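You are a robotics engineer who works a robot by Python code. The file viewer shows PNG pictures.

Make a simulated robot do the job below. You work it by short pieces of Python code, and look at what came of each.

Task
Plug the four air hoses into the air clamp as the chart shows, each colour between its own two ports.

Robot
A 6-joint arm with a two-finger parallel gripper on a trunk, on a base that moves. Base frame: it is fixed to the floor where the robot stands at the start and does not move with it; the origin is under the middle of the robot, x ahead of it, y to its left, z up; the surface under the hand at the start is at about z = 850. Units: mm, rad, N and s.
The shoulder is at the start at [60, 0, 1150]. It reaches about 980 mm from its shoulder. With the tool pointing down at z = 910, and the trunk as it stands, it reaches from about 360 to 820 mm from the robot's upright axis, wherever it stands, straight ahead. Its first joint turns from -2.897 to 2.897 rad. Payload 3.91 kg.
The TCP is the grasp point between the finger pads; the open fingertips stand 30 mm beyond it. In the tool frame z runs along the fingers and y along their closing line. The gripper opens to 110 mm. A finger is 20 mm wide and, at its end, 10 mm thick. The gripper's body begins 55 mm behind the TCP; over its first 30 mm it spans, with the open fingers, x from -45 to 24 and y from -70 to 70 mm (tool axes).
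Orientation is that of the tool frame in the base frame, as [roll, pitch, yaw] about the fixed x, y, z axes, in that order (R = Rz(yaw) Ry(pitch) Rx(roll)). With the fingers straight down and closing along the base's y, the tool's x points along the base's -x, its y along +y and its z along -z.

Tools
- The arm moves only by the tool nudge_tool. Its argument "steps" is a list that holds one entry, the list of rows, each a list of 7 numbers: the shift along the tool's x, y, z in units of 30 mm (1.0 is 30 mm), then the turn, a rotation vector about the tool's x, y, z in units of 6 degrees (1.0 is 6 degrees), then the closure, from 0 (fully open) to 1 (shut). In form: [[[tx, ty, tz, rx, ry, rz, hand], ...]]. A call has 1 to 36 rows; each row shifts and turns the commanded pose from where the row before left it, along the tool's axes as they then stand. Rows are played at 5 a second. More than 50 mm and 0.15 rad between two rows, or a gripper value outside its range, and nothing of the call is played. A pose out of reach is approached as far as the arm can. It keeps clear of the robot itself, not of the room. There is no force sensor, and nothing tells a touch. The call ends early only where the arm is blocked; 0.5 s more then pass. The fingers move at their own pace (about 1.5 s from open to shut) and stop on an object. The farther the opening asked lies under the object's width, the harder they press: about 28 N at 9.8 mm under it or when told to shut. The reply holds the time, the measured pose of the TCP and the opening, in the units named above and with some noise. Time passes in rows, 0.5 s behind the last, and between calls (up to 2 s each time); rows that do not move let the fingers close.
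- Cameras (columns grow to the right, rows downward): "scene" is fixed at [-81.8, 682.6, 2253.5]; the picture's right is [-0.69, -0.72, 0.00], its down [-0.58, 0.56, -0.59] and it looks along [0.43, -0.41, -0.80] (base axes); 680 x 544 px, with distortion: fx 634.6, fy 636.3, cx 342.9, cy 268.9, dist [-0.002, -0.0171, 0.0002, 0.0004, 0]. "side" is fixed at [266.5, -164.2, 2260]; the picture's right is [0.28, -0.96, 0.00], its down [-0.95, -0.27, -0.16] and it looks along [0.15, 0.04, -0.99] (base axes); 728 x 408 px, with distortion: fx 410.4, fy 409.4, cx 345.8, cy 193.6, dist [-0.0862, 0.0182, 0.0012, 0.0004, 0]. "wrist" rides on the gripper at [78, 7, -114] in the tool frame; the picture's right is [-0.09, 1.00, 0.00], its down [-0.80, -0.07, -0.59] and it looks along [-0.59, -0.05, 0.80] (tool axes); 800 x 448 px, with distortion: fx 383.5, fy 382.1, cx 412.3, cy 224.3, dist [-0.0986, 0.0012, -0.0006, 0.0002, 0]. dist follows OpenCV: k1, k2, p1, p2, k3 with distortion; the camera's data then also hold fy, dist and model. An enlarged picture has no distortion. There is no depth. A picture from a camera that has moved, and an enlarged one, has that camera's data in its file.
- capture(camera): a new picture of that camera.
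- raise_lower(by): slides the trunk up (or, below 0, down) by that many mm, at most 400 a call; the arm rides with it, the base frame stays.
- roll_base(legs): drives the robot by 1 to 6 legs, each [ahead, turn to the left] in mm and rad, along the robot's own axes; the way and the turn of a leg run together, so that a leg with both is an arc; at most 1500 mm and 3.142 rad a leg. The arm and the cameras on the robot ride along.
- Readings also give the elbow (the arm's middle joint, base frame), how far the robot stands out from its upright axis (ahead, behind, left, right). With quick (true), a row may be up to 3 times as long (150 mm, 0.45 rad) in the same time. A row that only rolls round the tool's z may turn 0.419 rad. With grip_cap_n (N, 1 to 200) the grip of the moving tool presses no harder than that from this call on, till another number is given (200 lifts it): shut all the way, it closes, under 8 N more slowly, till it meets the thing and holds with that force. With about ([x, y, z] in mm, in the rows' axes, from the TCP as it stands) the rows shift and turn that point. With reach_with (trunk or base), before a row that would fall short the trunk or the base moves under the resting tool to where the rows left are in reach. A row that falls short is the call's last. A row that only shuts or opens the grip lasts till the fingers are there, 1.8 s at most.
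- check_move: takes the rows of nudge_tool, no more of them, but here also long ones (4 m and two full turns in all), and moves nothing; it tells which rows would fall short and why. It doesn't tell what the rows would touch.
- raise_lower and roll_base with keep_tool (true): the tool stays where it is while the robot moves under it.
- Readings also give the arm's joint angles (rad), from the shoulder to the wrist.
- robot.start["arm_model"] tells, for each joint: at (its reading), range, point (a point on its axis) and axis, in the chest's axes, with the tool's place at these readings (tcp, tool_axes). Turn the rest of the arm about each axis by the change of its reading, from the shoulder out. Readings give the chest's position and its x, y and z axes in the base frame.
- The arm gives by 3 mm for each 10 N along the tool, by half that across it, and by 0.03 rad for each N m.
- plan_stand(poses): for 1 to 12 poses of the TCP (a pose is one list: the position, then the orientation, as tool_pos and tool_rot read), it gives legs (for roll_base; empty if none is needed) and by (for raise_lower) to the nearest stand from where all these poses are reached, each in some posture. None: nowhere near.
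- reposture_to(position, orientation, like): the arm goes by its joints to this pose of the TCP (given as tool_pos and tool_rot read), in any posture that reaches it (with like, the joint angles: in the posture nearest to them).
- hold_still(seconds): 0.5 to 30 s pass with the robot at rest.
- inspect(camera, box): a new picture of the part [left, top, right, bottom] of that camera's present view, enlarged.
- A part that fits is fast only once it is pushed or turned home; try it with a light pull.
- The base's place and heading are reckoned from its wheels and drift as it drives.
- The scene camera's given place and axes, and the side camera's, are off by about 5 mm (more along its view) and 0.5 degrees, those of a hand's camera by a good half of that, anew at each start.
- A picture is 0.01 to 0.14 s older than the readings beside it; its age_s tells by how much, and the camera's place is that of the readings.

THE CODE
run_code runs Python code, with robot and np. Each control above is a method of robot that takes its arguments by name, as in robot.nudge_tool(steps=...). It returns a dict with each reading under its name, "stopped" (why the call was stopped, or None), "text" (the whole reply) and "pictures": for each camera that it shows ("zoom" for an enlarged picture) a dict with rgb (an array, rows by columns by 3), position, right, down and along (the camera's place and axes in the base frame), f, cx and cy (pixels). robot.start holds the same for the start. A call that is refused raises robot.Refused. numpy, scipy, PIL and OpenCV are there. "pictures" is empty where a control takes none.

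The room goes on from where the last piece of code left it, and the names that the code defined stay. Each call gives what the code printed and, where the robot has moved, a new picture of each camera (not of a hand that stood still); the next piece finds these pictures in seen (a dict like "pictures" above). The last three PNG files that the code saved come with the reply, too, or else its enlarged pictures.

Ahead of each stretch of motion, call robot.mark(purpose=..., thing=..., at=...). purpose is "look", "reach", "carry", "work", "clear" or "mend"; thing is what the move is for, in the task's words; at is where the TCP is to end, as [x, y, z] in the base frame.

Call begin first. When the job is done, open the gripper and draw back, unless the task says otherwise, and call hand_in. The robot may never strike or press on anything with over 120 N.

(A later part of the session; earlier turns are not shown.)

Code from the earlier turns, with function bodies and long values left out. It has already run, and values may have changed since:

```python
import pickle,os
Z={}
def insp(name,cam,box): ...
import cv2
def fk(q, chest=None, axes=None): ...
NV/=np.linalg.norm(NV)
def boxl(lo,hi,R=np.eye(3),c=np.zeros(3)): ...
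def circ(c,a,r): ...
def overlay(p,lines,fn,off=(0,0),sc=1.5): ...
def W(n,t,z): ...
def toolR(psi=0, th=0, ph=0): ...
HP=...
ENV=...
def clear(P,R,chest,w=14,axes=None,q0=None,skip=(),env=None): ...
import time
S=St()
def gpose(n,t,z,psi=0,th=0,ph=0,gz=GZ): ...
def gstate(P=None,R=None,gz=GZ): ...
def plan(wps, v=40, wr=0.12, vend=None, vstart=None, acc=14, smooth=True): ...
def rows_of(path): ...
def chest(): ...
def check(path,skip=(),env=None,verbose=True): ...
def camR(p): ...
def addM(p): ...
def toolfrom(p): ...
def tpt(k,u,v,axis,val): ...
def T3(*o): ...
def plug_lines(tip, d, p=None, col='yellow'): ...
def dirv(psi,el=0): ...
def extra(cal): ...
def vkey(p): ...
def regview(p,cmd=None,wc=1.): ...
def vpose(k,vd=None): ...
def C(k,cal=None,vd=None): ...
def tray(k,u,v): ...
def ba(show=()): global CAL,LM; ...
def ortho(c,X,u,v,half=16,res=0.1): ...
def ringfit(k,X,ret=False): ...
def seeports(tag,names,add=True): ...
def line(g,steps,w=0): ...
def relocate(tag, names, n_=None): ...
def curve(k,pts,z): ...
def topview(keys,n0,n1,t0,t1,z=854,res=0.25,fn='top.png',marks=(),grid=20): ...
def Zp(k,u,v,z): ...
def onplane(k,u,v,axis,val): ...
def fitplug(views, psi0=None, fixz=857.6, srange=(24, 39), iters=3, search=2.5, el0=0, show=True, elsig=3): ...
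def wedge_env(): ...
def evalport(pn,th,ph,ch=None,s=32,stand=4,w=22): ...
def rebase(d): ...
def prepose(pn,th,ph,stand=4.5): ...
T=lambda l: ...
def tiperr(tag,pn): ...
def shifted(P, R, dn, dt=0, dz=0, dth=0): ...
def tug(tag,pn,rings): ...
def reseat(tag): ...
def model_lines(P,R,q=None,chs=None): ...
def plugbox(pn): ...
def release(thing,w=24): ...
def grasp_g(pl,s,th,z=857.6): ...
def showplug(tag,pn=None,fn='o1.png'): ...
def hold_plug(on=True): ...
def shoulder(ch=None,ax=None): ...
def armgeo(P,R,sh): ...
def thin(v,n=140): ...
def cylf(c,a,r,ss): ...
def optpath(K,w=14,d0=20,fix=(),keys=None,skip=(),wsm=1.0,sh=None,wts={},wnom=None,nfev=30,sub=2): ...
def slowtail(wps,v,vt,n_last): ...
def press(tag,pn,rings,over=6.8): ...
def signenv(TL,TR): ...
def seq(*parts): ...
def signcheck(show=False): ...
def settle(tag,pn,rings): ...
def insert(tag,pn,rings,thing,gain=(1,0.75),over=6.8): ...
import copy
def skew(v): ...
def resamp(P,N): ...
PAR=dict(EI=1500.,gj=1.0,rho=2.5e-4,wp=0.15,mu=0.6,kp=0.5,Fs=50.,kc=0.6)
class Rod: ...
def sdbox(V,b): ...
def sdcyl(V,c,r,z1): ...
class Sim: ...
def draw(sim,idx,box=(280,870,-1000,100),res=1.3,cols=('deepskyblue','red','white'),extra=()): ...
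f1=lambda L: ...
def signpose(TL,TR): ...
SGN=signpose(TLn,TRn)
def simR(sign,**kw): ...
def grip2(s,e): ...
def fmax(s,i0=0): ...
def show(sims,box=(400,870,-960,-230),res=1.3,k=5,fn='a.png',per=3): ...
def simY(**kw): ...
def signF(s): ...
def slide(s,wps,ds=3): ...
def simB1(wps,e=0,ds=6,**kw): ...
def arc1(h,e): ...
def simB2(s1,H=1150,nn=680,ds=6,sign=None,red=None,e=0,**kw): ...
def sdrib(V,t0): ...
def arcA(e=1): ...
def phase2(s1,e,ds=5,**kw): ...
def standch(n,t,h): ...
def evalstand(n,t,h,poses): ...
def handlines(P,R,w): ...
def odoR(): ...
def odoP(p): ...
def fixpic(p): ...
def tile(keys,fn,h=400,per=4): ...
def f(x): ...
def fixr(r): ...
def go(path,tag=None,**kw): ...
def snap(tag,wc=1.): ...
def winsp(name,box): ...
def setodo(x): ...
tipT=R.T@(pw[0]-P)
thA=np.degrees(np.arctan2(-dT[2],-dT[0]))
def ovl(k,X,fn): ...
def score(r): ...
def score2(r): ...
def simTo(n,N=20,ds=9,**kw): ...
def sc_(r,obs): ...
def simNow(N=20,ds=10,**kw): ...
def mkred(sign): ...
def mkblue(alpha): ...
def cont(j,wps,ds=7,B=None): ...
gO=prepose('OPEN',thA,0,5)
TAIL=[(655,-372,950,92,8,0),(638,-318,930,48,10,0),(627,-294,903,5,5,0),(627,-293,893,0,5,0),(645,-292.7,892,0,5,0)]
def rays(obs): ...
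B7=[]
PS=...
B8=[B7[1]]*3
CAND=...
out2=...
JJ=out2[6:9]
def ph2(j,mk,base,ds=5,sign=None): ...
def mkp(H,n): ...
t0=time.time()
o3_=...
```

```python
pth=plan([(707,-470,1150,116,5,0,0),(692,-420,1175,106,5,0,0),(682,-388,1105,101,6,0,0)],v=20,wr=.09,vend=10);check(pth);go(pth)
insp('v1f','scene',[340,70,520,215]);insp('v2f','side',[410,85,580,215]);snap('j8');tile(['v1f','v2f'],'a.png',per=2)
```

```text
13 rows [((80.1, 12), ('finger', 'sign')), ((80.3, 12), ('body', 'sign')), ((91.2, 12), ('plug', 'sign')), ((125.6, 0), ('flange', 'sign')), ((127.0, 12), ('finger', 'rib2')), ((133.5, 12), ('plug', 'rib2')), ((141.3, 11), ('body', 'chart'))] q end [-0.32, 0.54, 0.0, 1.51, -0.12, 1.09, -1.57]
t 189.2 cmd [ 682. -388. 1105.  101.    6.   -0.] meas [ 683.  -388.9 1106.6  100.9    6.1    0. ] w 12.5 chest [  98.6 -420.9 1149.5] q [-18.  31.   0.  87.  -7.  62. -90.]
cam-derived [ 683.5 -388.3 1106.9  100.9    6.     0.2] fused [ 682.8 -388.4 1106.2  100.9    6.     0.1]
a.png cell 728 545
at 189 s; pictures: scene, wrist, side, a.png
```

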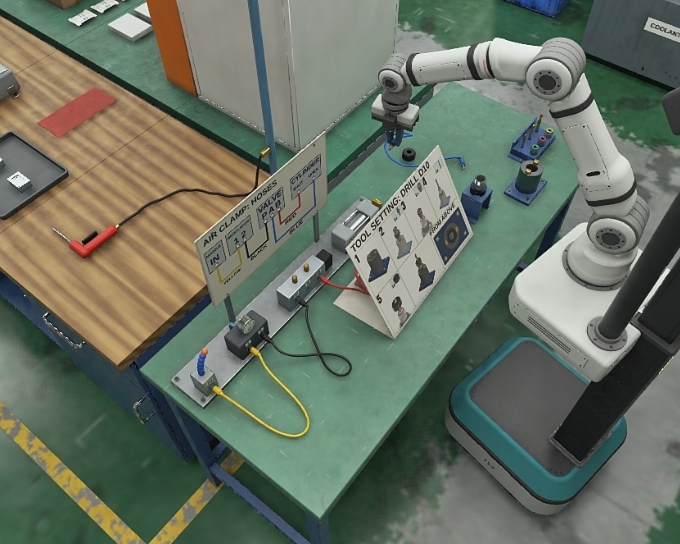

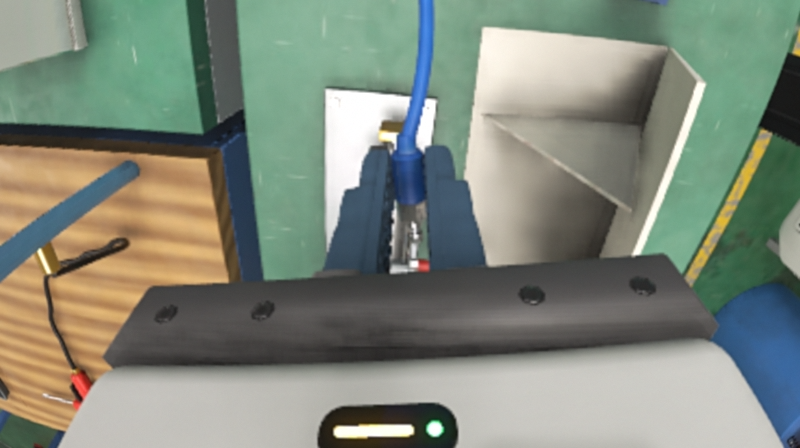

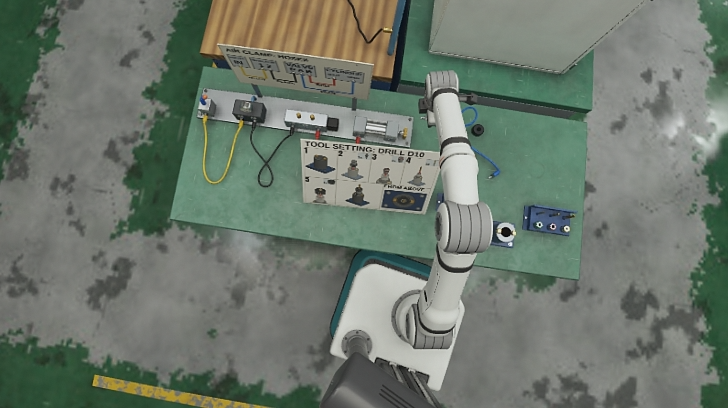

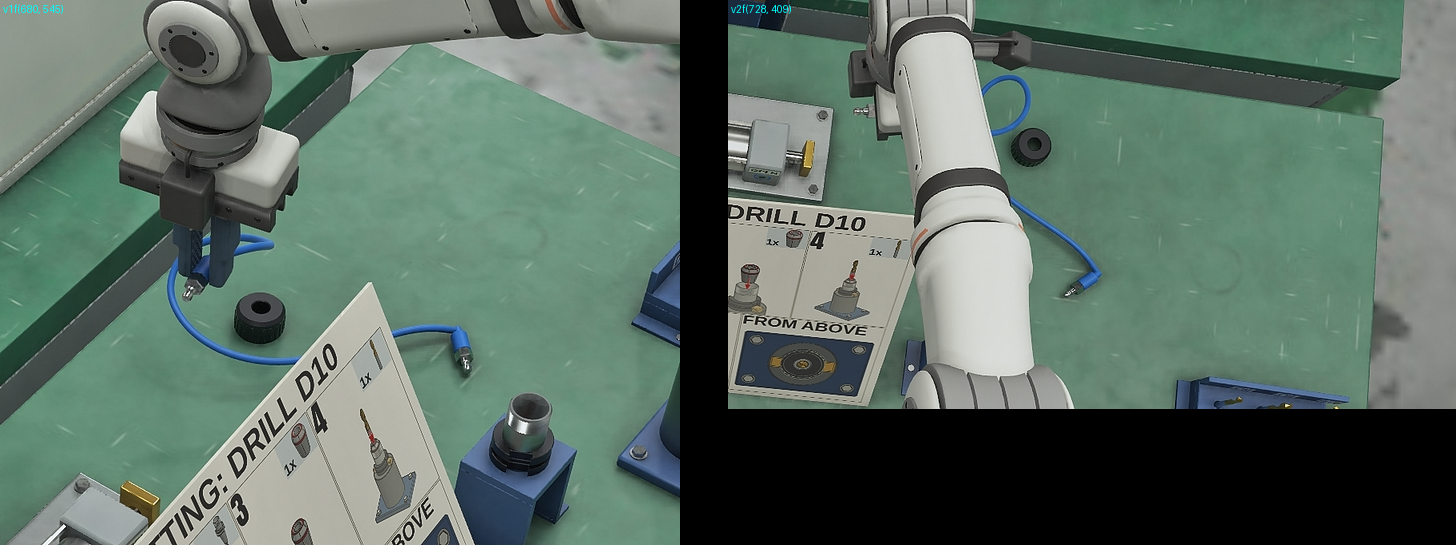

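```python
PH=22;gO=prepose('OPEN',thA+5.5,PH,4.5);print(gO,gstate())
K=[gstate(),(674,-368,1040,92,8,2),(662,-345,980,78,12,5),(648,-322,945,56,15,10),(637,-305,920,32,15,15),(630,-296,902,12,13,20),gO]
YO=optpath(K,d0=24,keys=['sign','chart','cyl','rodend','rib2','rail','plugS'],wts={('plug','cyl'):0.35,('finger','cyl'):.6},wnom=[.06,.1,.06,.05,.05,.05])
pth=plan([(*y,0) for y in YO[1:]],v=22,wr=.11);check(pth);print(robot.check_move(steps=[rows_of(pth)])['text'])
tb=Zp('v2f',336,296,856);bk=Zp('v2f',373,273,857.5);d_=tb-bk;hd=np.degrees(np.arctan2(d_[1],d_[0]));gG=bk+16*d_/np.linalg.norm(d_);print(tb,bk,hd,Zp('v2f',306,143,874))
o11=np.array([(215,241),(250,237),(272,245),(245,248),(178,262),(171,295),(190,328),(235,355),(295,362),(395,333),(430,327),(458,331)],float);o12=np.array([(266,132),(292,122),(301,97),(285,78),(262,86),(286,201),(325,228),(355,250)],float)
s=cont(1,[(707,-470,1150,116,5,0),(692,-420,1175,106,5,0),(682.8,-388.4,1106,101,6,0)],B=B8,ds=6);r=s.rods[0];keep=(r.ge,r.off);g1=r.grip(0);r.off=np.diag([-1.,-1,1]);h1=g1[3]+((hd-g1[3]+180)%360-180);s.move(r,g1,[(*gG[:2],857.5,h1,0,0)],ds=4);r.ge,r.off=keep
print(sc_(r,(('v1f',o11,.75),('v2f',o12,1.1))));s.guide=rays([('v1f',o11[2:]),('v2f',o12)]);s.vel=None;s.settle(15);s.guide=[];r.fix.pop(0);r.r[:2]=[3.3,7];s.settle(10);s.rec();print(sc_(r,(('v1f',o11,.75),('v2f',o12,1.1))),r.X()[:2].round());B9=[s]*3
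oo=[cont(j,[y for y in YO[1:]]+[(645,-292.7,892,0,5,PH)],B=B9,ds=4) for j in range(3)];show(oo,k=7,box=(470,860,-760,-200),res=1.0,per=3)
```

```text
[ 627.3 -291.4  895.5    0.1   10.8   22. ] [ 682. -388. 1105.  101.    6.   -0.]
[ 682. -388. 1105.  101.    6.   -0.] [(80.1, 'finger', 'sign'), (80.3, 'body', 'sign'), (91.2, 'plug', 'sign')] 613
[ 671.8 -369.3 1040.4   92.5   -0.1   -5. ] [(44.7, 'body', 'sign'), (76.9, 'finger', 'sign'), (90.5, 'flange', 'sign')] 610
[ 663.2 -350.5  981.9   79.4   -2.4   -5.9] [(35.8, 'body', 'sign'), (52.5, 'plug', 'cyl'), (55.3, 'cam', 'sign')] 595
[ 656.4 -329.2  932.6   57.2    3.9    2.9] [(-0.9, 'plug', 'cyl'), (9.2, 'finger', 'cyl'), (12.5, 'cam', 'sign')] 572
[ 632.6 -303.6  904.    21.6   18.5   26. ] [(0.5, 'plug', 'cyl'), (10.1, 'cam', 'sign'), (14.9, 'finger', 'cyl')] 623
[ 625.6 -297.2  906.8    3.6   17.3   26.9] [(6.7, 'plug', 'cyl'), (18.0, 'body', 'cyl'), (18.4, 'cam', 'sign')] 641
[ 627.3 -291.4  895.5    0.1   10.8   22. ] [(4.8, 'plug', 'cyl'), (12.5, 'cam', 'sign'), (18.1, 'body', 'cyl')] 620
23 rows [((-9.5, 12), ('plug', 'cyl')), ((-1.5, 13), ('cam', 'sign')), ((3.0, 13), ('finger', 'cyl')), ((8.0, 12), ('finger', 'rodend')), ((8.1, 11), ('plug', 'rodend')), ((17.4, 19), ('body', 'cyl')), ((21.0, 20), ('wrist', 'chart'))] q end [-0.58, 0.94, 0.0, 1.48, -0.31, 1.08, 0.62]
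every row is in reach
[ 587.9 -656.3  856. ] [ 620.6 -695.4  857.5] 129.90033887110047 [ 757.5 -599.4  874. ]
1 [ 646. -633.  857.  -19.    1.] {'end01': 0.05, 'end00': 0.01, 'nut': 0.05} [0. 0. 0.]
12.8706819521837
16.639962574806123 [[ 574. -692.  858.]
 [ 620. -672.  857.]]
0 [ 587. -639.  857.  -77.    1.] {'end01': 0.59, 'end00': 0.03, 'srib2': 0.58} [-0. -0. -0.]
1 [ 562. -609.  857.  -65.    2.] {'end01': 0.57, 'end00': 0.03, 'srib2': 0.57, 'splate': 0.01} [-0. -0. -0.]
2 [ 596. -662.  857.  -75.    1.] {'end01': 0.65, 'end00': 0.03, 'srib2': 0.63} [-0. -0. -0.]
at 189 s; pictures: scene, wrist, side, a.png
```

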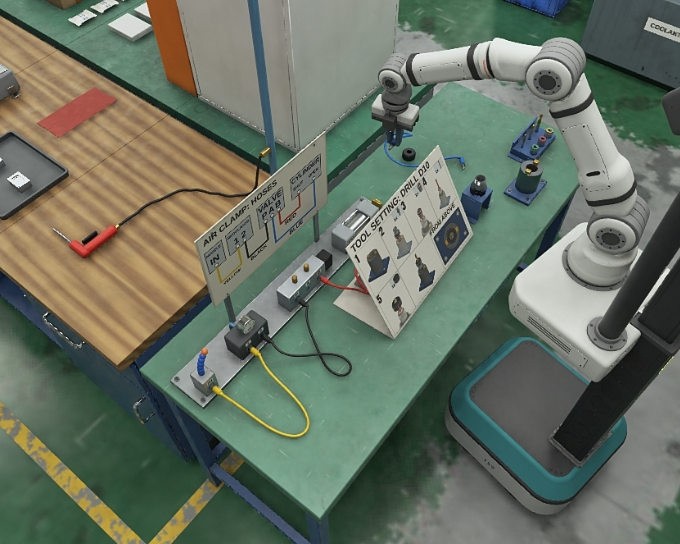

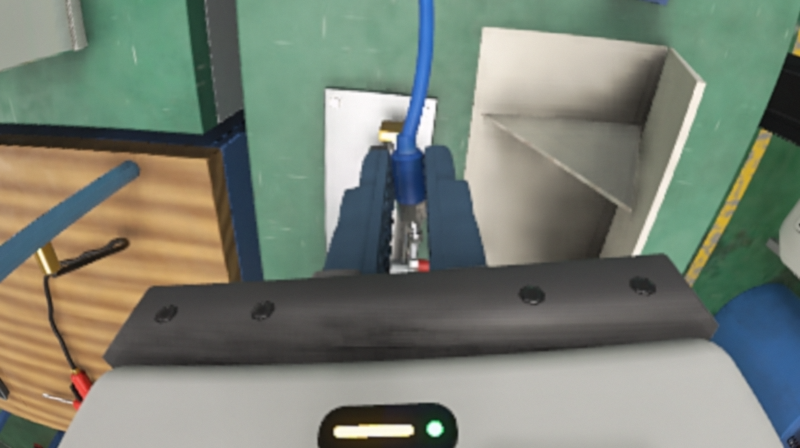

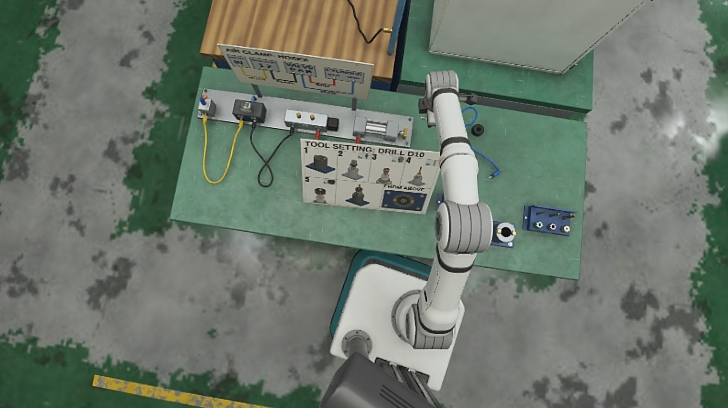

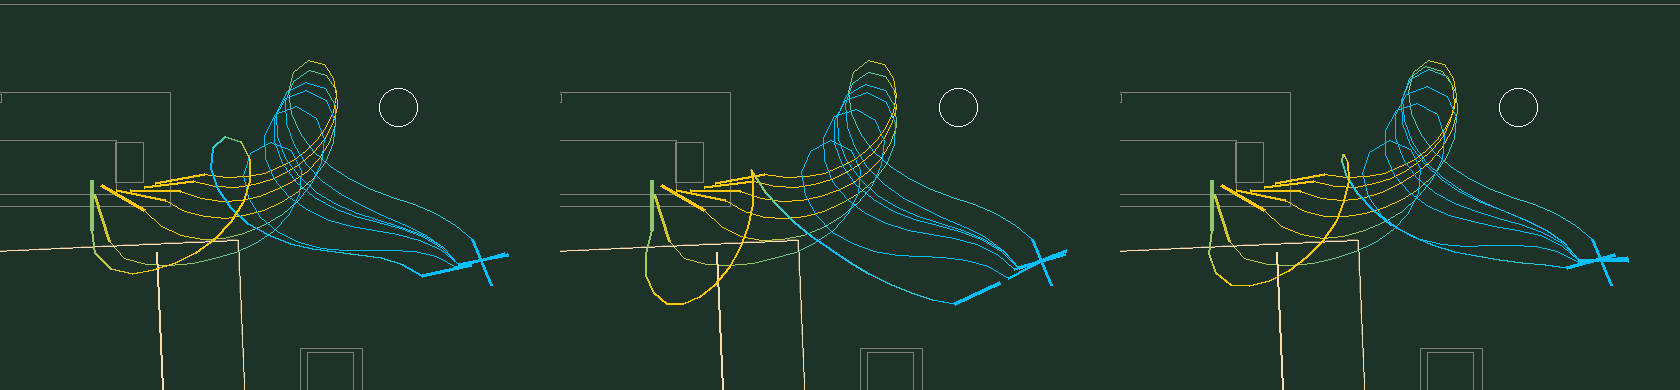

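```python
def thicksign():
    c,h,R=ENV['sign'];ENV['signT']=(c-R[:,2]*40,h+[0,0,40],R)
thicksign()
K=[gstate(),(672,-372,1045,86,13,0),(655,-352,990,64,22,2),(638,-328,955,38,26,6),(627,-305,928,15,24,12),(625,-294,907,3,17,19),gO]
YO=optpath(K,d0=24,keys=['signT','chart','cyl','rodend','rib2','rail','plugS'],wts={('plug','cyl'):0.5,('finger','cyl'):.7},wnom=[.06,.1,.1,.15,.1,.1],sub=3,wsm=.7)
pth=plan([(*y,0) for y in YO[1:]],v=22,wr=.11);check(pth);print(robot.check_move(steps=[rows_of(pth)])['text'][:100])
for i,(p,r,w) in enumerate(pth):print(i,gstate(p,r),clear(p,r,chest()[0],14,chest()[1])[0][:2])
```

```text
[ 682. -388. 1105.  101.    6.   -0.] [(80.1, 'finger', 'signT'), (80.3, 'body', 'signT'), (91.2, 'plug', 'signT')] 613
[ 662.3 -369.3 1049.1   80.6   17.9    0.3] [(33.6, 'body', 'signT'), (63.5, 'finger', 'signT'), (80.9, 'flange', 'signT')] 604
[ 643.2 -350.5  998.2   60.4   28.     1.4] [(32.2, 'body', 'signT'), (49.7, 'wrist', 'chart'), (53.7, 'cam', 'signT')] 625
[ 626.4 -332.5  956.    41.3   33.9    4.2] [(19.6, 'plug', 'cyl'), (23.3, 'wrist', 'chart'), (28.6, 'cam', 'signT')] 649
[ 615.3 -316.3  923.6   24.5   33.4    9.5] [(19.5, 'wrist', 'chart'), (20.9, 'plug', 'cyl'), (21.4, 'cam', 'signT')] 654
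[ 617.2 -303.1  903.2    9.7   27.3   15.4] [(16.4, 'plug', 'cyl'), (21.2, 'wrist', 'chart'), (21.3, 'body', 'cyl')] 651
[ 627.3 -291.4  895.5    0.1   10.8   22. ] [(4.8, 'plug', 'cyl'), (12.5, 'cam', 'signT'), (18.1, 'body', 'cyl')] 620
21 rows [((4.8, 20), ('plug', 'cyl')), ((12.5, 20), ('cam', 'sign')), ((12.5, 20), ('cam', 'signT')), ((13.7, 14), ('wrist', 'chart')), ((17.5, 18), ('body', 'cyl')), ((20.3, 19), ('finger', 'cyl')), ((23.7, 20), ('plug', 'rodend'))] q end [-0.58, 0.94, 0.0, 1.48, -0.31, 1.08, 0.62]
every row is in reach
0 [ 679.1 -385.3 1096.5   98.     7.9    0. ] [(71.3, 'body', 'sign'), (71.3, 'body', 'signT')]
1 [ 674.1 -380.6 1082.2   92.9   11.     0.1] [(57.0, 'body', 'sign'), (57.0, 'body', 'signT')]
2 [ 669.1 -375.8 1067.9   87.7   14.     0.1] [(45.2, 'body', 'sign'), (45.2, 'body', 'signT')]
3 [ 664.  -371.  1053.8   82.4   17.     0.2] [(36.8, 'body', 'sign'), (36.8, 'body', 'signT')]
4 [ 658.9 -366.  1039.8   77.1   19.9    0.4] [(27.7, 'body', 'sign'), (27.7, 'body', 'signT')]
5 [ 653.8 -361.1 1026.1   71.7   22.7    0.6] [(24.7, 'body', 'sign'), (24.7, 'body', 'signT')]
6 [ 648.7 -356.1 1012.6   66.4   25.4    1. ] [(26.9, 'body', 'sign'), (26.9, 'body', 'signT')]
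7 [ 643.6 -351.   999.2   60.9   27.8    1.4] [(31.6, 'body', 'sign'), (31.6, 'body', 'signT')]
8 [ 638.5 -345.8  986.4   55.3   30.1    1.9] [(38.4, 'body', 'sign'), (38.4, 'body', 'signT')]
9 [ 633.5 -340.5  974.1   49.8   32.2    2.7] [(29.4, 'wrist', 'chart'), (32.5, 'plug', 'cyl')]
10 [ 628.6 -335.1  961.8   44.1   33.7    3.7] [(22.2, 'wrist', 'chart'), (22.8, 'plug', 'cyl')]
11 [ 623.9 -329.5  949.6   38.2   33.9    4.9] [(17.7, 'plug', 'cyl'), (19.2, 'wrist', 'chart')]
12 [ 618.9 -323.8  937.9   32.4   33.7    6.7] [(18.3, 'wrist', 'chart'), (19.1, 'plug', 'cyl')]
13 [ 615.6 -318.3  927.2   26.7   33.5    8.8] [(16.6, 'wrist', 'chart'), (19.1, 'cam', 'sign')]
14 [ 615.4 -313.1  918.    20.9   32.8   10.8] [(13.7, 'wrist', 'chart'), (20.1, 'plug', 'cyl')]
15 [ 616.  -308.2  909.8   15.2   30.6   12.9] [(14.6, 'wrist', 'chart'), (18.4, 'plug', 'cyl')]
16 [ 617.1 -303.3  903.3    9.8   27.4   15.3] [(16.4, 'plug', 'cyl'), (18.7, 'wrist', 'chart')]
17 [ 619.5 -298.4  899.1    5.4   22.7   17.9] [(13.3, 'plug', 'cyl'), (18.3, 'body', 'cyl')]
18 [ 623.2 -294.6  896.5    2.2   17.    20. ] [(9.2, 'plug', 'cyl'), (17.5, 'body', 'cyl')]
19 [ 626.  -292.3  895.6    0.6   12.8   21.4] [(6.2, 'plug', 'cyl'), (14.3, 'cam', 'sign')]
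20 [ 627.3 -291.4  895.5    0.1   10.8   22. ] [(4.8, 'plug', 'cyl'), (12.5, 'cam', 'sign')]
at 189 s; pictures: scene, wrist, side
```

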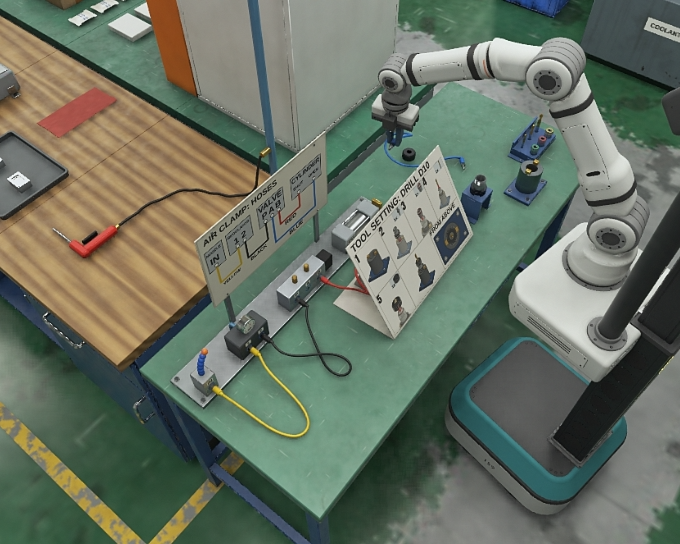

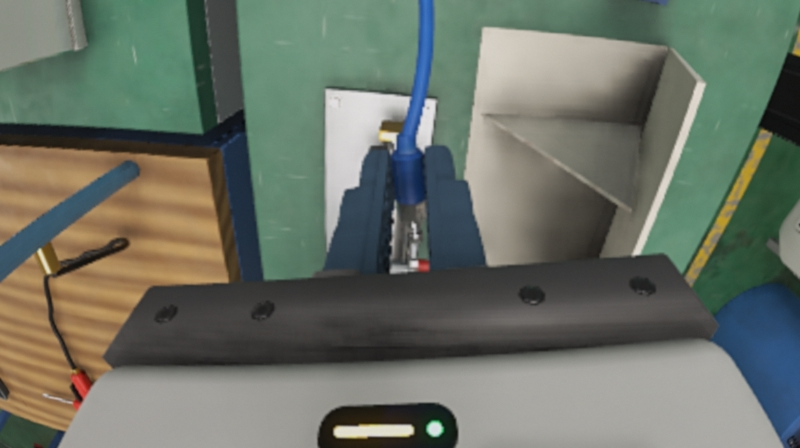

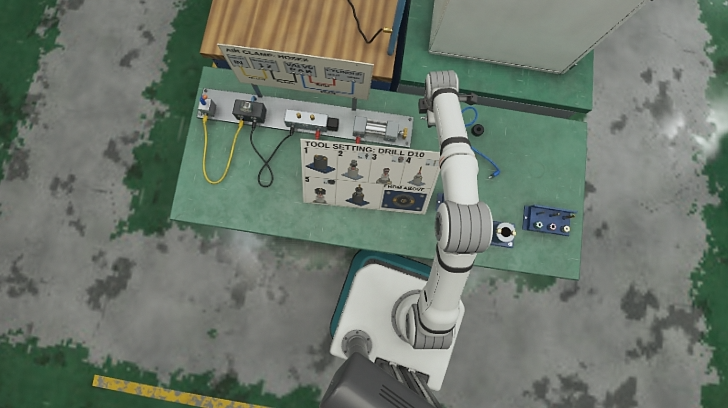

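```python
YO=optpath(YO,d0=28,keys=['signT','chart','cyl','rodend','rib2','rail','plugS'],wts={('plug','cyl'):0.4,('finger','cyl'):.6,('body','cyl'):.7,'chart':1.4},wnom=[.06,.1,.1,.15,.1,.1],sub=3,wsm=.7)
PO=plan([(*y,0) for y in YO[1:]],v=22,wr=.11);check(PO)
iO=[i for i,(p,r,_) in enumerate(PO) if gstate(p,r)[2]<968][0];go(PO[:iO+1]);snap('j9');signcheck();insp('v1g','scene',[320,100,500,245]);tile(['v1g'],'a.png',per=1)
```

```text
[ 682. -388. 1105.  101.    6.   -0.] [(80.1, 'finger', 'signT'), (80.3, 'body', 'signT'), (91.2, 'plug', 'signT')] 613
[ 661.4 -371.  1049.    82.    18.8   -1.4] [(35.2, 'body', 'signT'), (64.1, 'finger', 'signT'), (82.1, 'flange', 'signT')] 608
[ 642.1 -354.5  996.3   63.7   29.3   -1.4] [(33.3, 'body', 'signT'), (46.2, 'wrist', 'chart'), (55.7, 'plug', 'cyl')] 628
[ 625.8 -338.6  950.3   46.7   34.7    1.4] [(19.4, 'plug', 'cyl'), (26.2, 'wrist', 'chart'), (32.3, 'cam', 'signT')] 647
[ 615.9 -322.4  915.7   30.3   33.3    7.3] [(21.5, 'plug', 'cyl'), (23.3, 'cam', 'signT'), (23.9, 'plug', 'rib2')] 649
[ 618.7 -307.3  899.7   12.7   27.5   14. ] [(15.0, 'plug', 'cyl'), (19.8, 'finger', 'cyl'), (19.9, 'body', 'cyl')] 649
[ 627.3 -291.4  895.5    0.1   10.8   22. ] [(4.8, 'plug', 'cyl'), (12.5, 'cam', 'signT'), (18.1, 'body', 'cyl')] 620
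21 rows [((4.8, 20), ('plug', 'cyl')), ((12.5, 20), ('cam', 'sign')), ((12.5, 20), ('cam', 'signT')), ((17.6, 17), ('body', 'cyl')), ((18.7, 14), ('wrist', 'chart')), ((19.7, 15), ('finger', 'cyl')), ((22.7, 12), ('plug', 'rib2'))] q end [-0.58, 0.94, 0.0, 1.48, -0.31, 1.08, 0.62]
t 192.4 cmd [ 629.1 -342.4  960.5   50.7   34.2    0.4] meas [ 630.1 -341.5  962.9   50.6   34.     0.5] w 12.5 chest [  98.7 -420.9 1149.4] q [-29.  52.   0.  79. -18.  79. -24.]
cam-derived [ 629.5 -341.4  961.8   50.7   34.1    0.5] fused [ 629.6 -341.8  961.7   50.7   34.1    0.5]
sign shift [([0.0, 0.0], 0.98), ([22.6, 22.2], 0.37), ([0.0, 0.0], 1.0)]
a.png cell 680 545
at 192 s; pictures: scene, wrist, side, a.png
```

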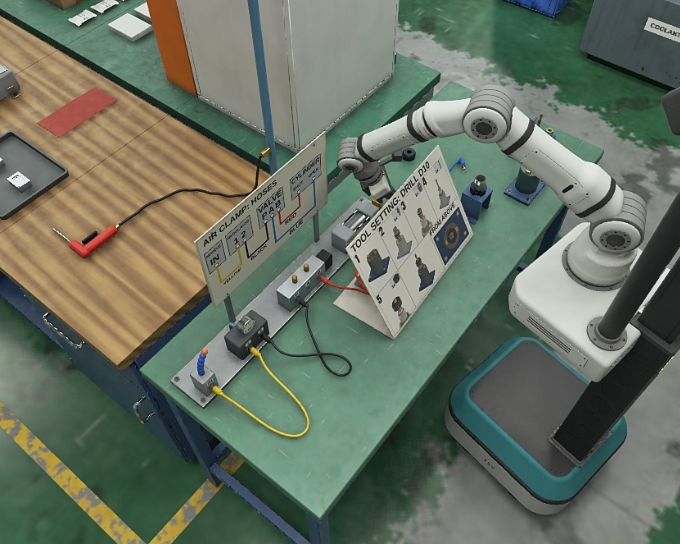

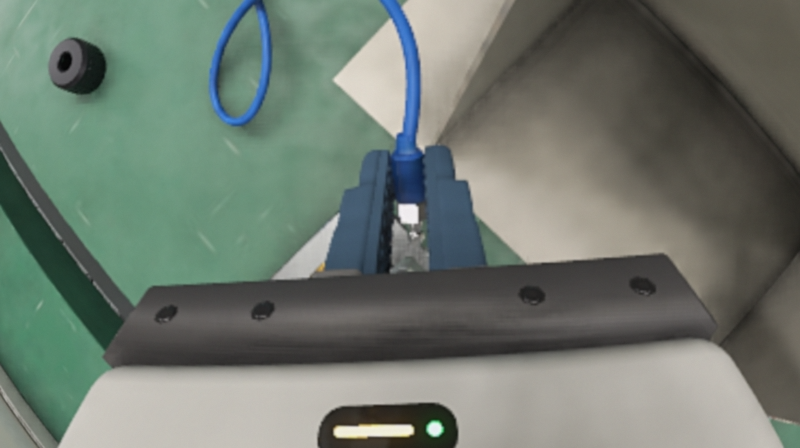

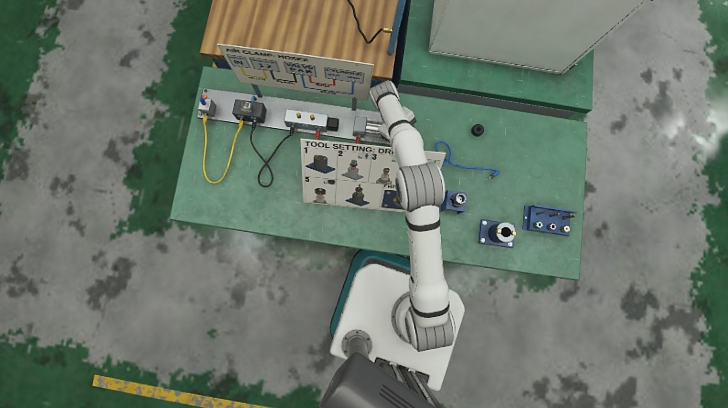

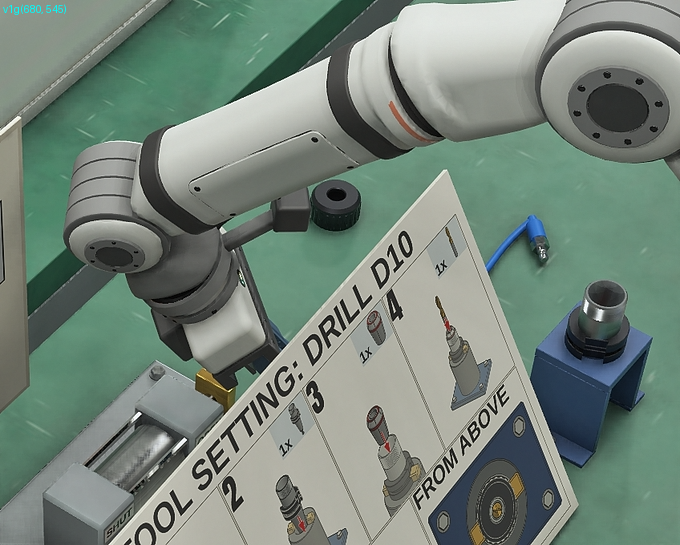

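```python
print('nut',Zp('j9',64,62,874),'plate corner',Zp('j9',333,79,853.5), 'earlier',Zp('j8',483,28,853.5),Zp('j6',459,96,853.5),'rail corner',Zp('j8',326,89,862),Zp('j8',437,98,862),'true',Zp('q1',419,111,862),Zp('q1',383,382,862))
insp('v2g','side',[350,70,430,150]);P,R=vpose('j9');q=np.array(S.last['joint angles']);pts,axs,_,_=fk(q,*chest())
L=[(l,'cyan') for l in boxl((-45,-56,-110),(24,56,-55),R,P)]+[(circ(pts[5]+axs[5]*h,axs[5],36),'yellow') for h in(-37,37)]+[((HP['cam']@R.T+P)[i:i+1],'red') for i in range(0,148,3)]
overlay(C('v2g'),L,'a.png',sc=1.2);insp('v3','scene',[325,125,415,200]);overlay(C('v3'),L,'b.png',sc=1.2)
```

```text
nut [ 757.4 -599.5  874. ] plate corner [ 621.1 -439.2  853.5] earlier [ 622.2 -437.5  853.5] [ 621.3 -436.7  853.5] rail corner [ 768.3 -366.8  862. ] [ 657.6 -368.6  862. ] true [ 769.3 -367.4  862. ] [ 657.3 -366.8  862. ]
at 192 s; pictures: a.png, b.png
```

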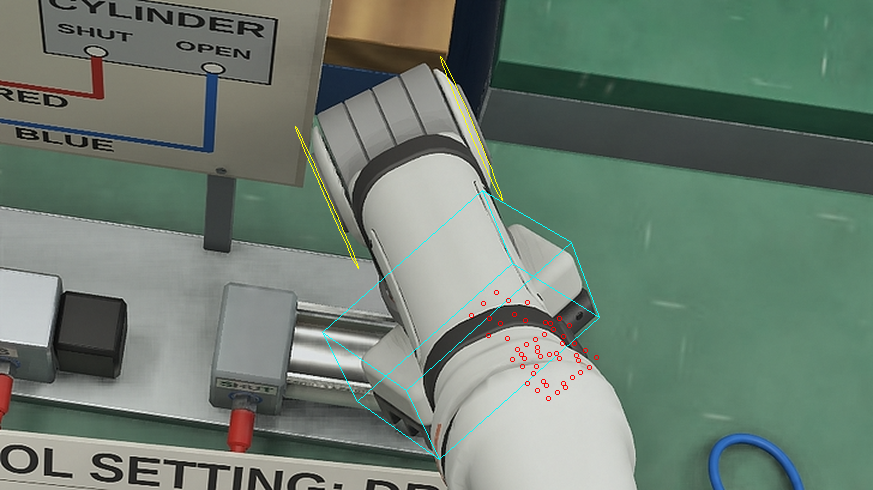

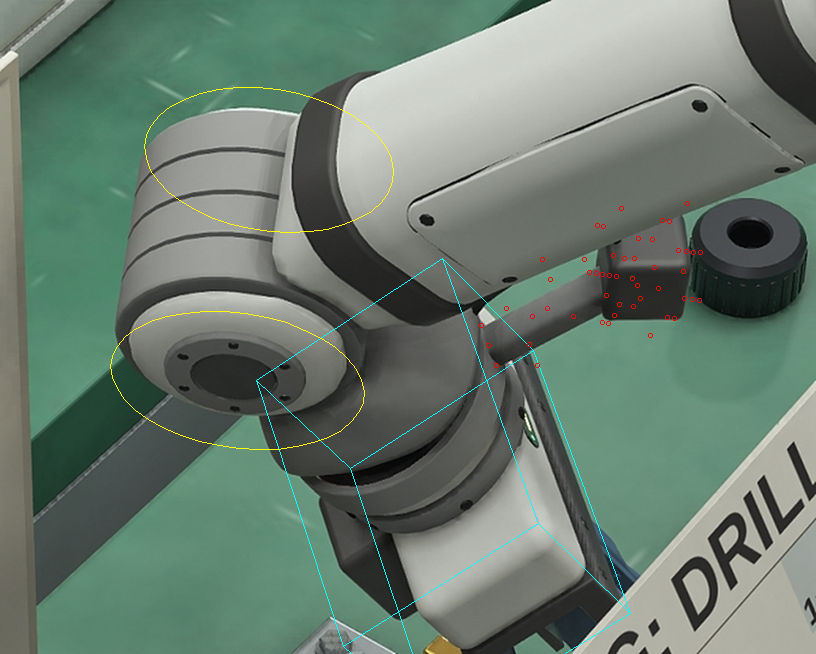

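```python
gO=prepose('OPEN',thA+5.5,PH,6.0)
pth=plan([(*YO[3],0),(*YO[4],0),(*YO[5],0),(*gO,0)],v=18,wr=.1,vstart=10,vend=2);check(pth);go(pth)
snap('j10');relocate('j10',['OPEN']);showplug('j10','OPEN');signcheck()
```

```text
12 rows [((6.3, 11), ('plug', 'cyl')), ((11.2, 11), ('cam', 'sign')), ((11.2, 11), ('cam', 'signT')), ((17.6, 8), ('body', 'cyl')), ((18.7, 5), ('wrist', 'chart')), ((19.6, 6), ('finger', 'cyl')), ((22.9, 2), ('plug', 'rib2'))] q end [-0.58, 0.93, 0.0, 1.48, -0.31, 1.08, 0.62]
t 195.3 cmd [ 625.8 -291.4  895.5    0.1   10.8   22. ] meas [ 626.1 -291.3  897.1   -0.1   10.9   21.8] w 12.6 chest [  98.6 -420.8 1149.4] q [-33.  53.   0.  85. -17.  62.  36.]
cam-derived [ 625.1 -291.3  896.2    0.    11.    21.8] fused [ 625.7 -291.3  896.3    0.    10.9   21.9]
rings [('OPEN', np.float64(9.2), 38)] res 0.3 G [ 626.6 -291.7  897.     0.    10.9   21.9]
tip - port (n,t,z) [-5.2 -0.3  1.4] dir [99.5 -3.6 -9. ]
sign shift [([-0.2, -0.0], 1.0), ([0.5, -0.1], 0.37), ([-23.5, 20.7], 0.77)]
at 195 s; pictures: scene, wrist, side, o1.png
```

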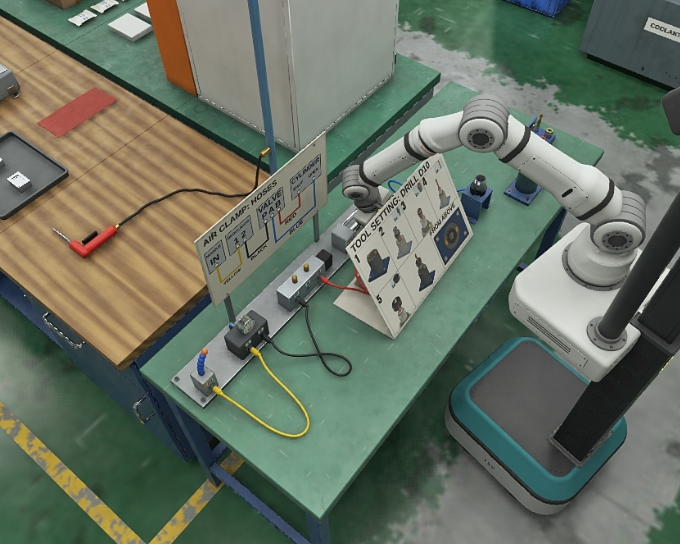

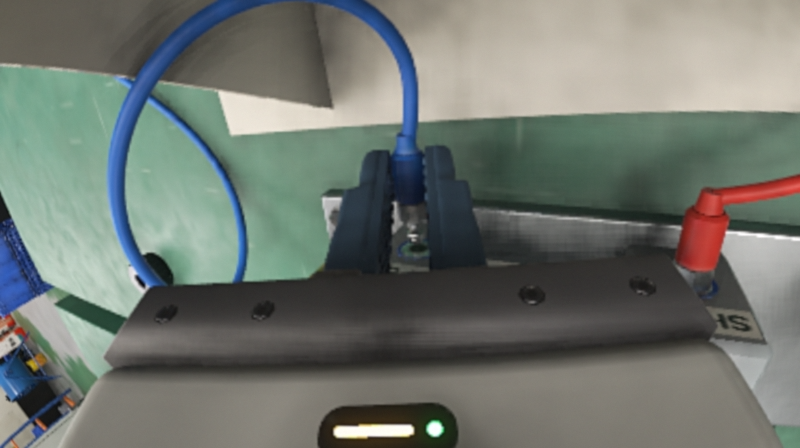

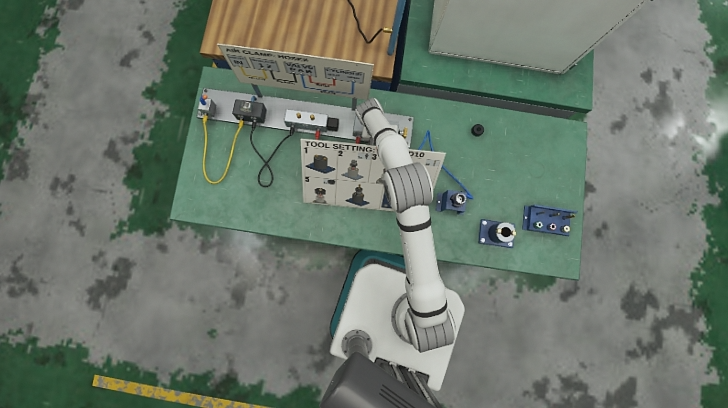

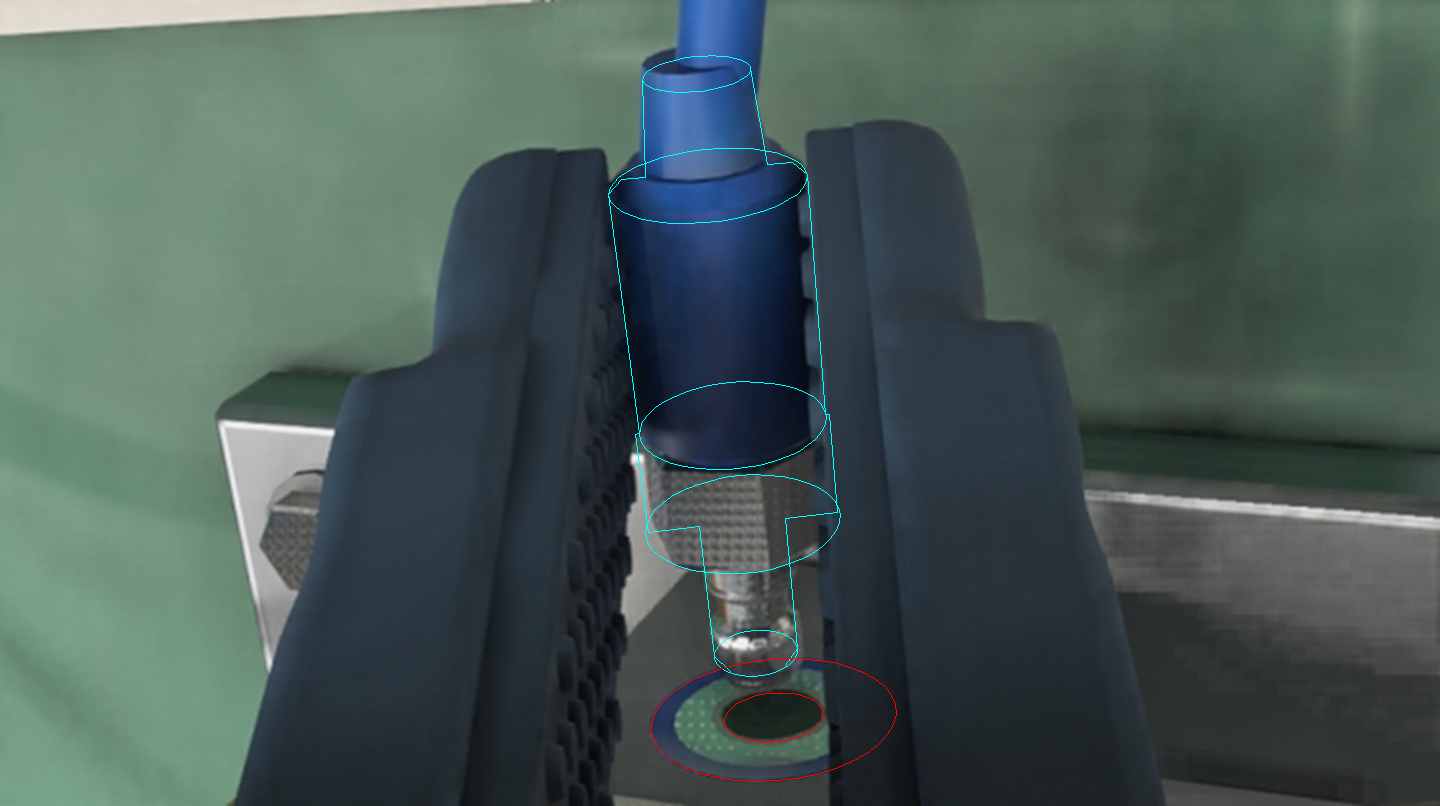

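```python
e=tiperr('j10','OPEN');tipc=S.P+S.R@tipT;corr_=W(-e[0],-e[1],-e[2]*.8);port_c=tipc+corr_
def at_depth(d,th):
    R=toolR(0.1,th,PH);return port_c+NV*d-R@tipT,R
S.seat=at_depth(13,thA)
pth=[(*at_depth(d,thA+a),0) for d,a in[(-3.2,4.6),(-1,3.6),(1.3,2.4),(3.6,1.1),(6,0)]];check(pth,skip=[('plug','cyl')])
robot.mark(purpose="work",thing="push blue hose into cylinder port OPEN",at=S.seat[0].round().tolist())
go(pth);snap('j10i',0.3);relocate('j10i',['OPEN']);e2=showplug('j10i','OPEN')
if e2[0]>3:press('j10','OPEN',['OPEN'])
```

```text
5 rows [((11.9, 0), ('cam', 'sign')), ((11.9, 0), ('cam', 'signT')), ((15.0, 4), ('finger', 'cyl')), ((17.1, 0), ('body', 'cyl')), ((19.8, 4), ('plug', 'rodend')), ((20.9, 4), ('finger', 'rail')), ((23.0, 2), ('plug', 'rail'))] q end [-0.59, 0.92, 0.0, 1.53, -0.38, 0.98, 0.67]
t 196.6 cmd [ 636.9 -292.3  891.4    0.1    5.3   22. ] meas [ 634.6 -292.3  893.4   -0.3    5.7   22.2] w 12.6 chest [  98.1 -420.9 1149.5] q [-34.  53.   0.  87. -21.  57.  39.]
cam-derived [ 635.1 -292.3  892.5   -0.2    5.8   22.2] fused [ 635.1 -292.3  892.7   -0.2    5.7   22.2]
rings [('OPEN', np.float64(9.11), 39)] res 0.1 G [ 635.3 -292.4  892.9   -0.2    5.7   22.2]
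tip - port (n,t,z) [ 3.7 -0.   0.2] dir [100.   -0.6  -0.6]
t 197.9 cmd [ 650.7 -292.3  891.4    0.1    4.3   22. ] meas [ 644.  -292.2  892.5    0.1    5.4   22. ] w 12.5 chest [  96.8 -421.1 1150. ] q [-33.  54.   0.  85. -21.  57.  38.]
cam-derived [ 642.5 -292.   890.8    0.3    5.7   22. ] fused [ 643.3 -292.1  891.6    0.2    5.6   22. ]
rings [] res None G [ 643.3 -292.1  891.6    0.2    5.6   22. ]
tip - port (n,t,z) [11.6  0.5 -1. ] dir [100.    0.1  -0.4]
at 198 s; pictures: scene, wrist, side, o1.png
```

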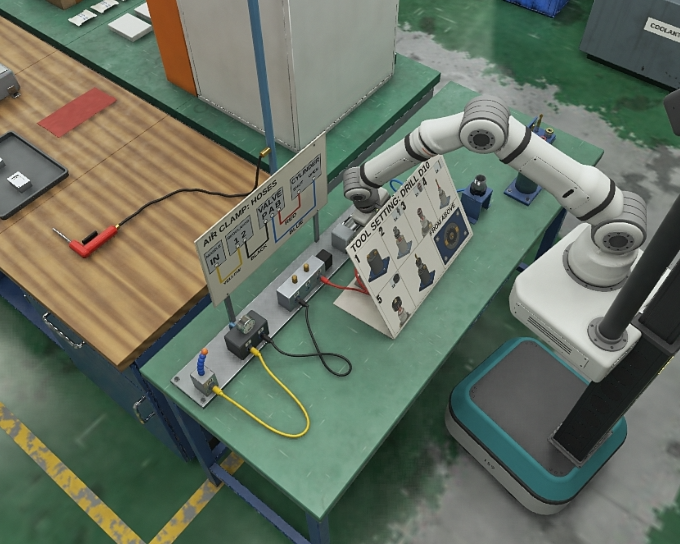

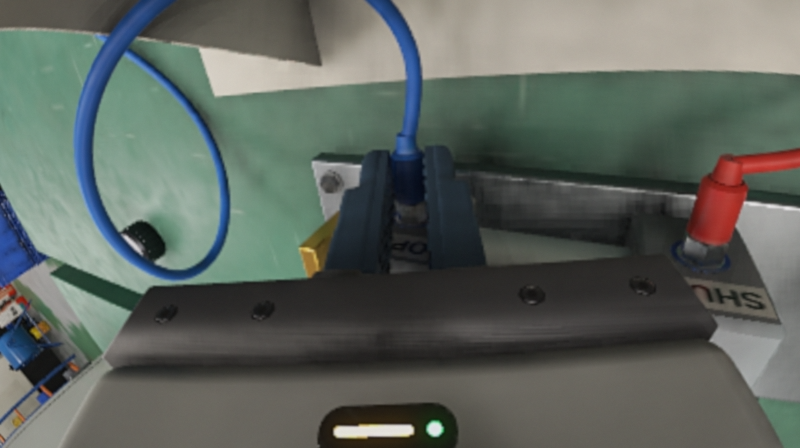

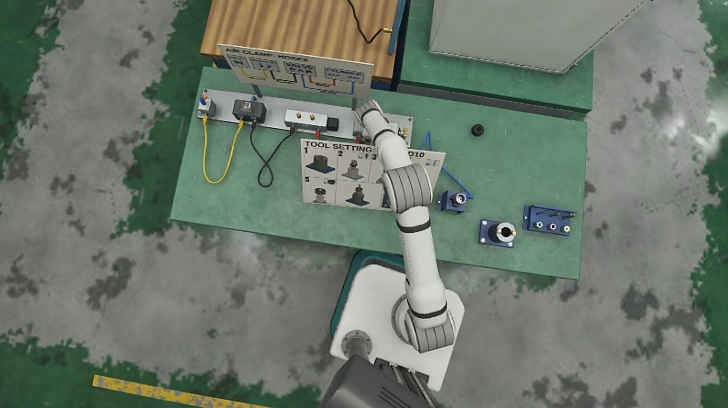

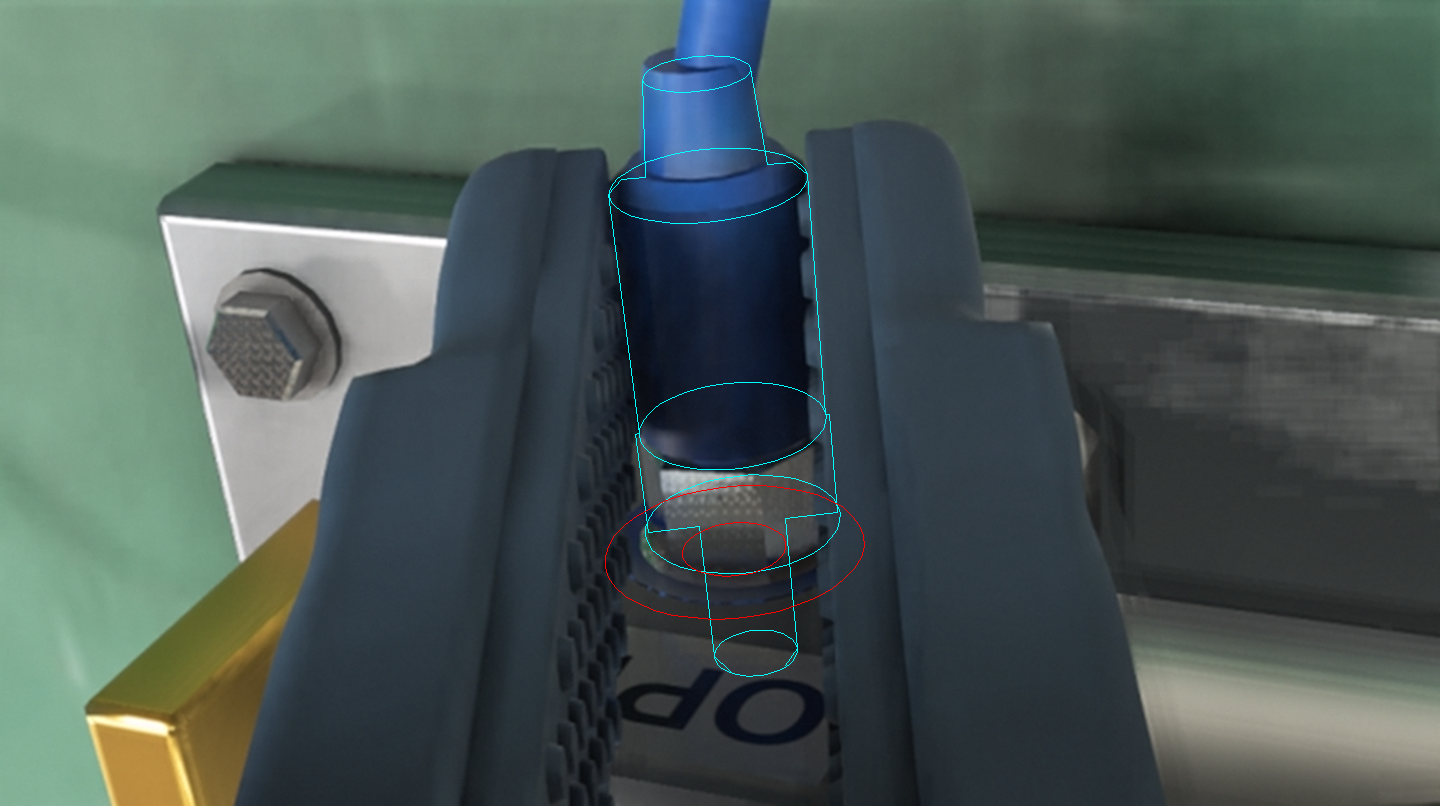

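```python
tug('j10','OPEN',['OPEN']);print(gstate(*S.seat))
a=Z['j10hc']['rgb'].astype(np.float32).mean(2);b=Z['j10pc']['rgb'].astype(np.float32).mean(2)
for nm,(x0,y0,x1,y1) in dict(bolt=(100,135,200,235),label=(350,350,455,430),plug=(350,20,450,130)).items():
    m=cv2.matchTemplate(b,a[y0:y1,x0:x1],cv2.TM_CCOEFF_NORMED);j=np.unravel_index(m.argmax(),m.shape);print(nm,j[1]-x0,j[0]-y0,m.max().round(2))
```

```text
t 198.8 cmd [ 640.6 -292.3  891.4    0.1    5.8   22. ] meas [ 643.8 -292.1  892.3   -0.1    5.3   22.1] w 12.5 chest [  99.4 -422.1 1150.5] q [-34.  53.   0.  86. -22.  57.  38.]
cam-derived [ 644.7 -292.4  892.4   -0.1    5.1   22.2] fused [ 644.2 -292.2  892.4   -0.1    5.2   22.1]
rings [('OPEN', np.float64(8.89), 21)] res 0.1 G [ 644.1 -292.5  892.4   -0.1    5.2   22.1]
tip - port (n,t,z) [12.4  0.  -0.1] dir [100.   -0.1   0.1]
[ 643.9 -292.3  891.4    0.1    5.3   22. ]
bolt 1 0 0.99
label -1 1 0.99
plug 0 0 1.0
at 199 s; pictures: scene, wrist, side, o1.png
```

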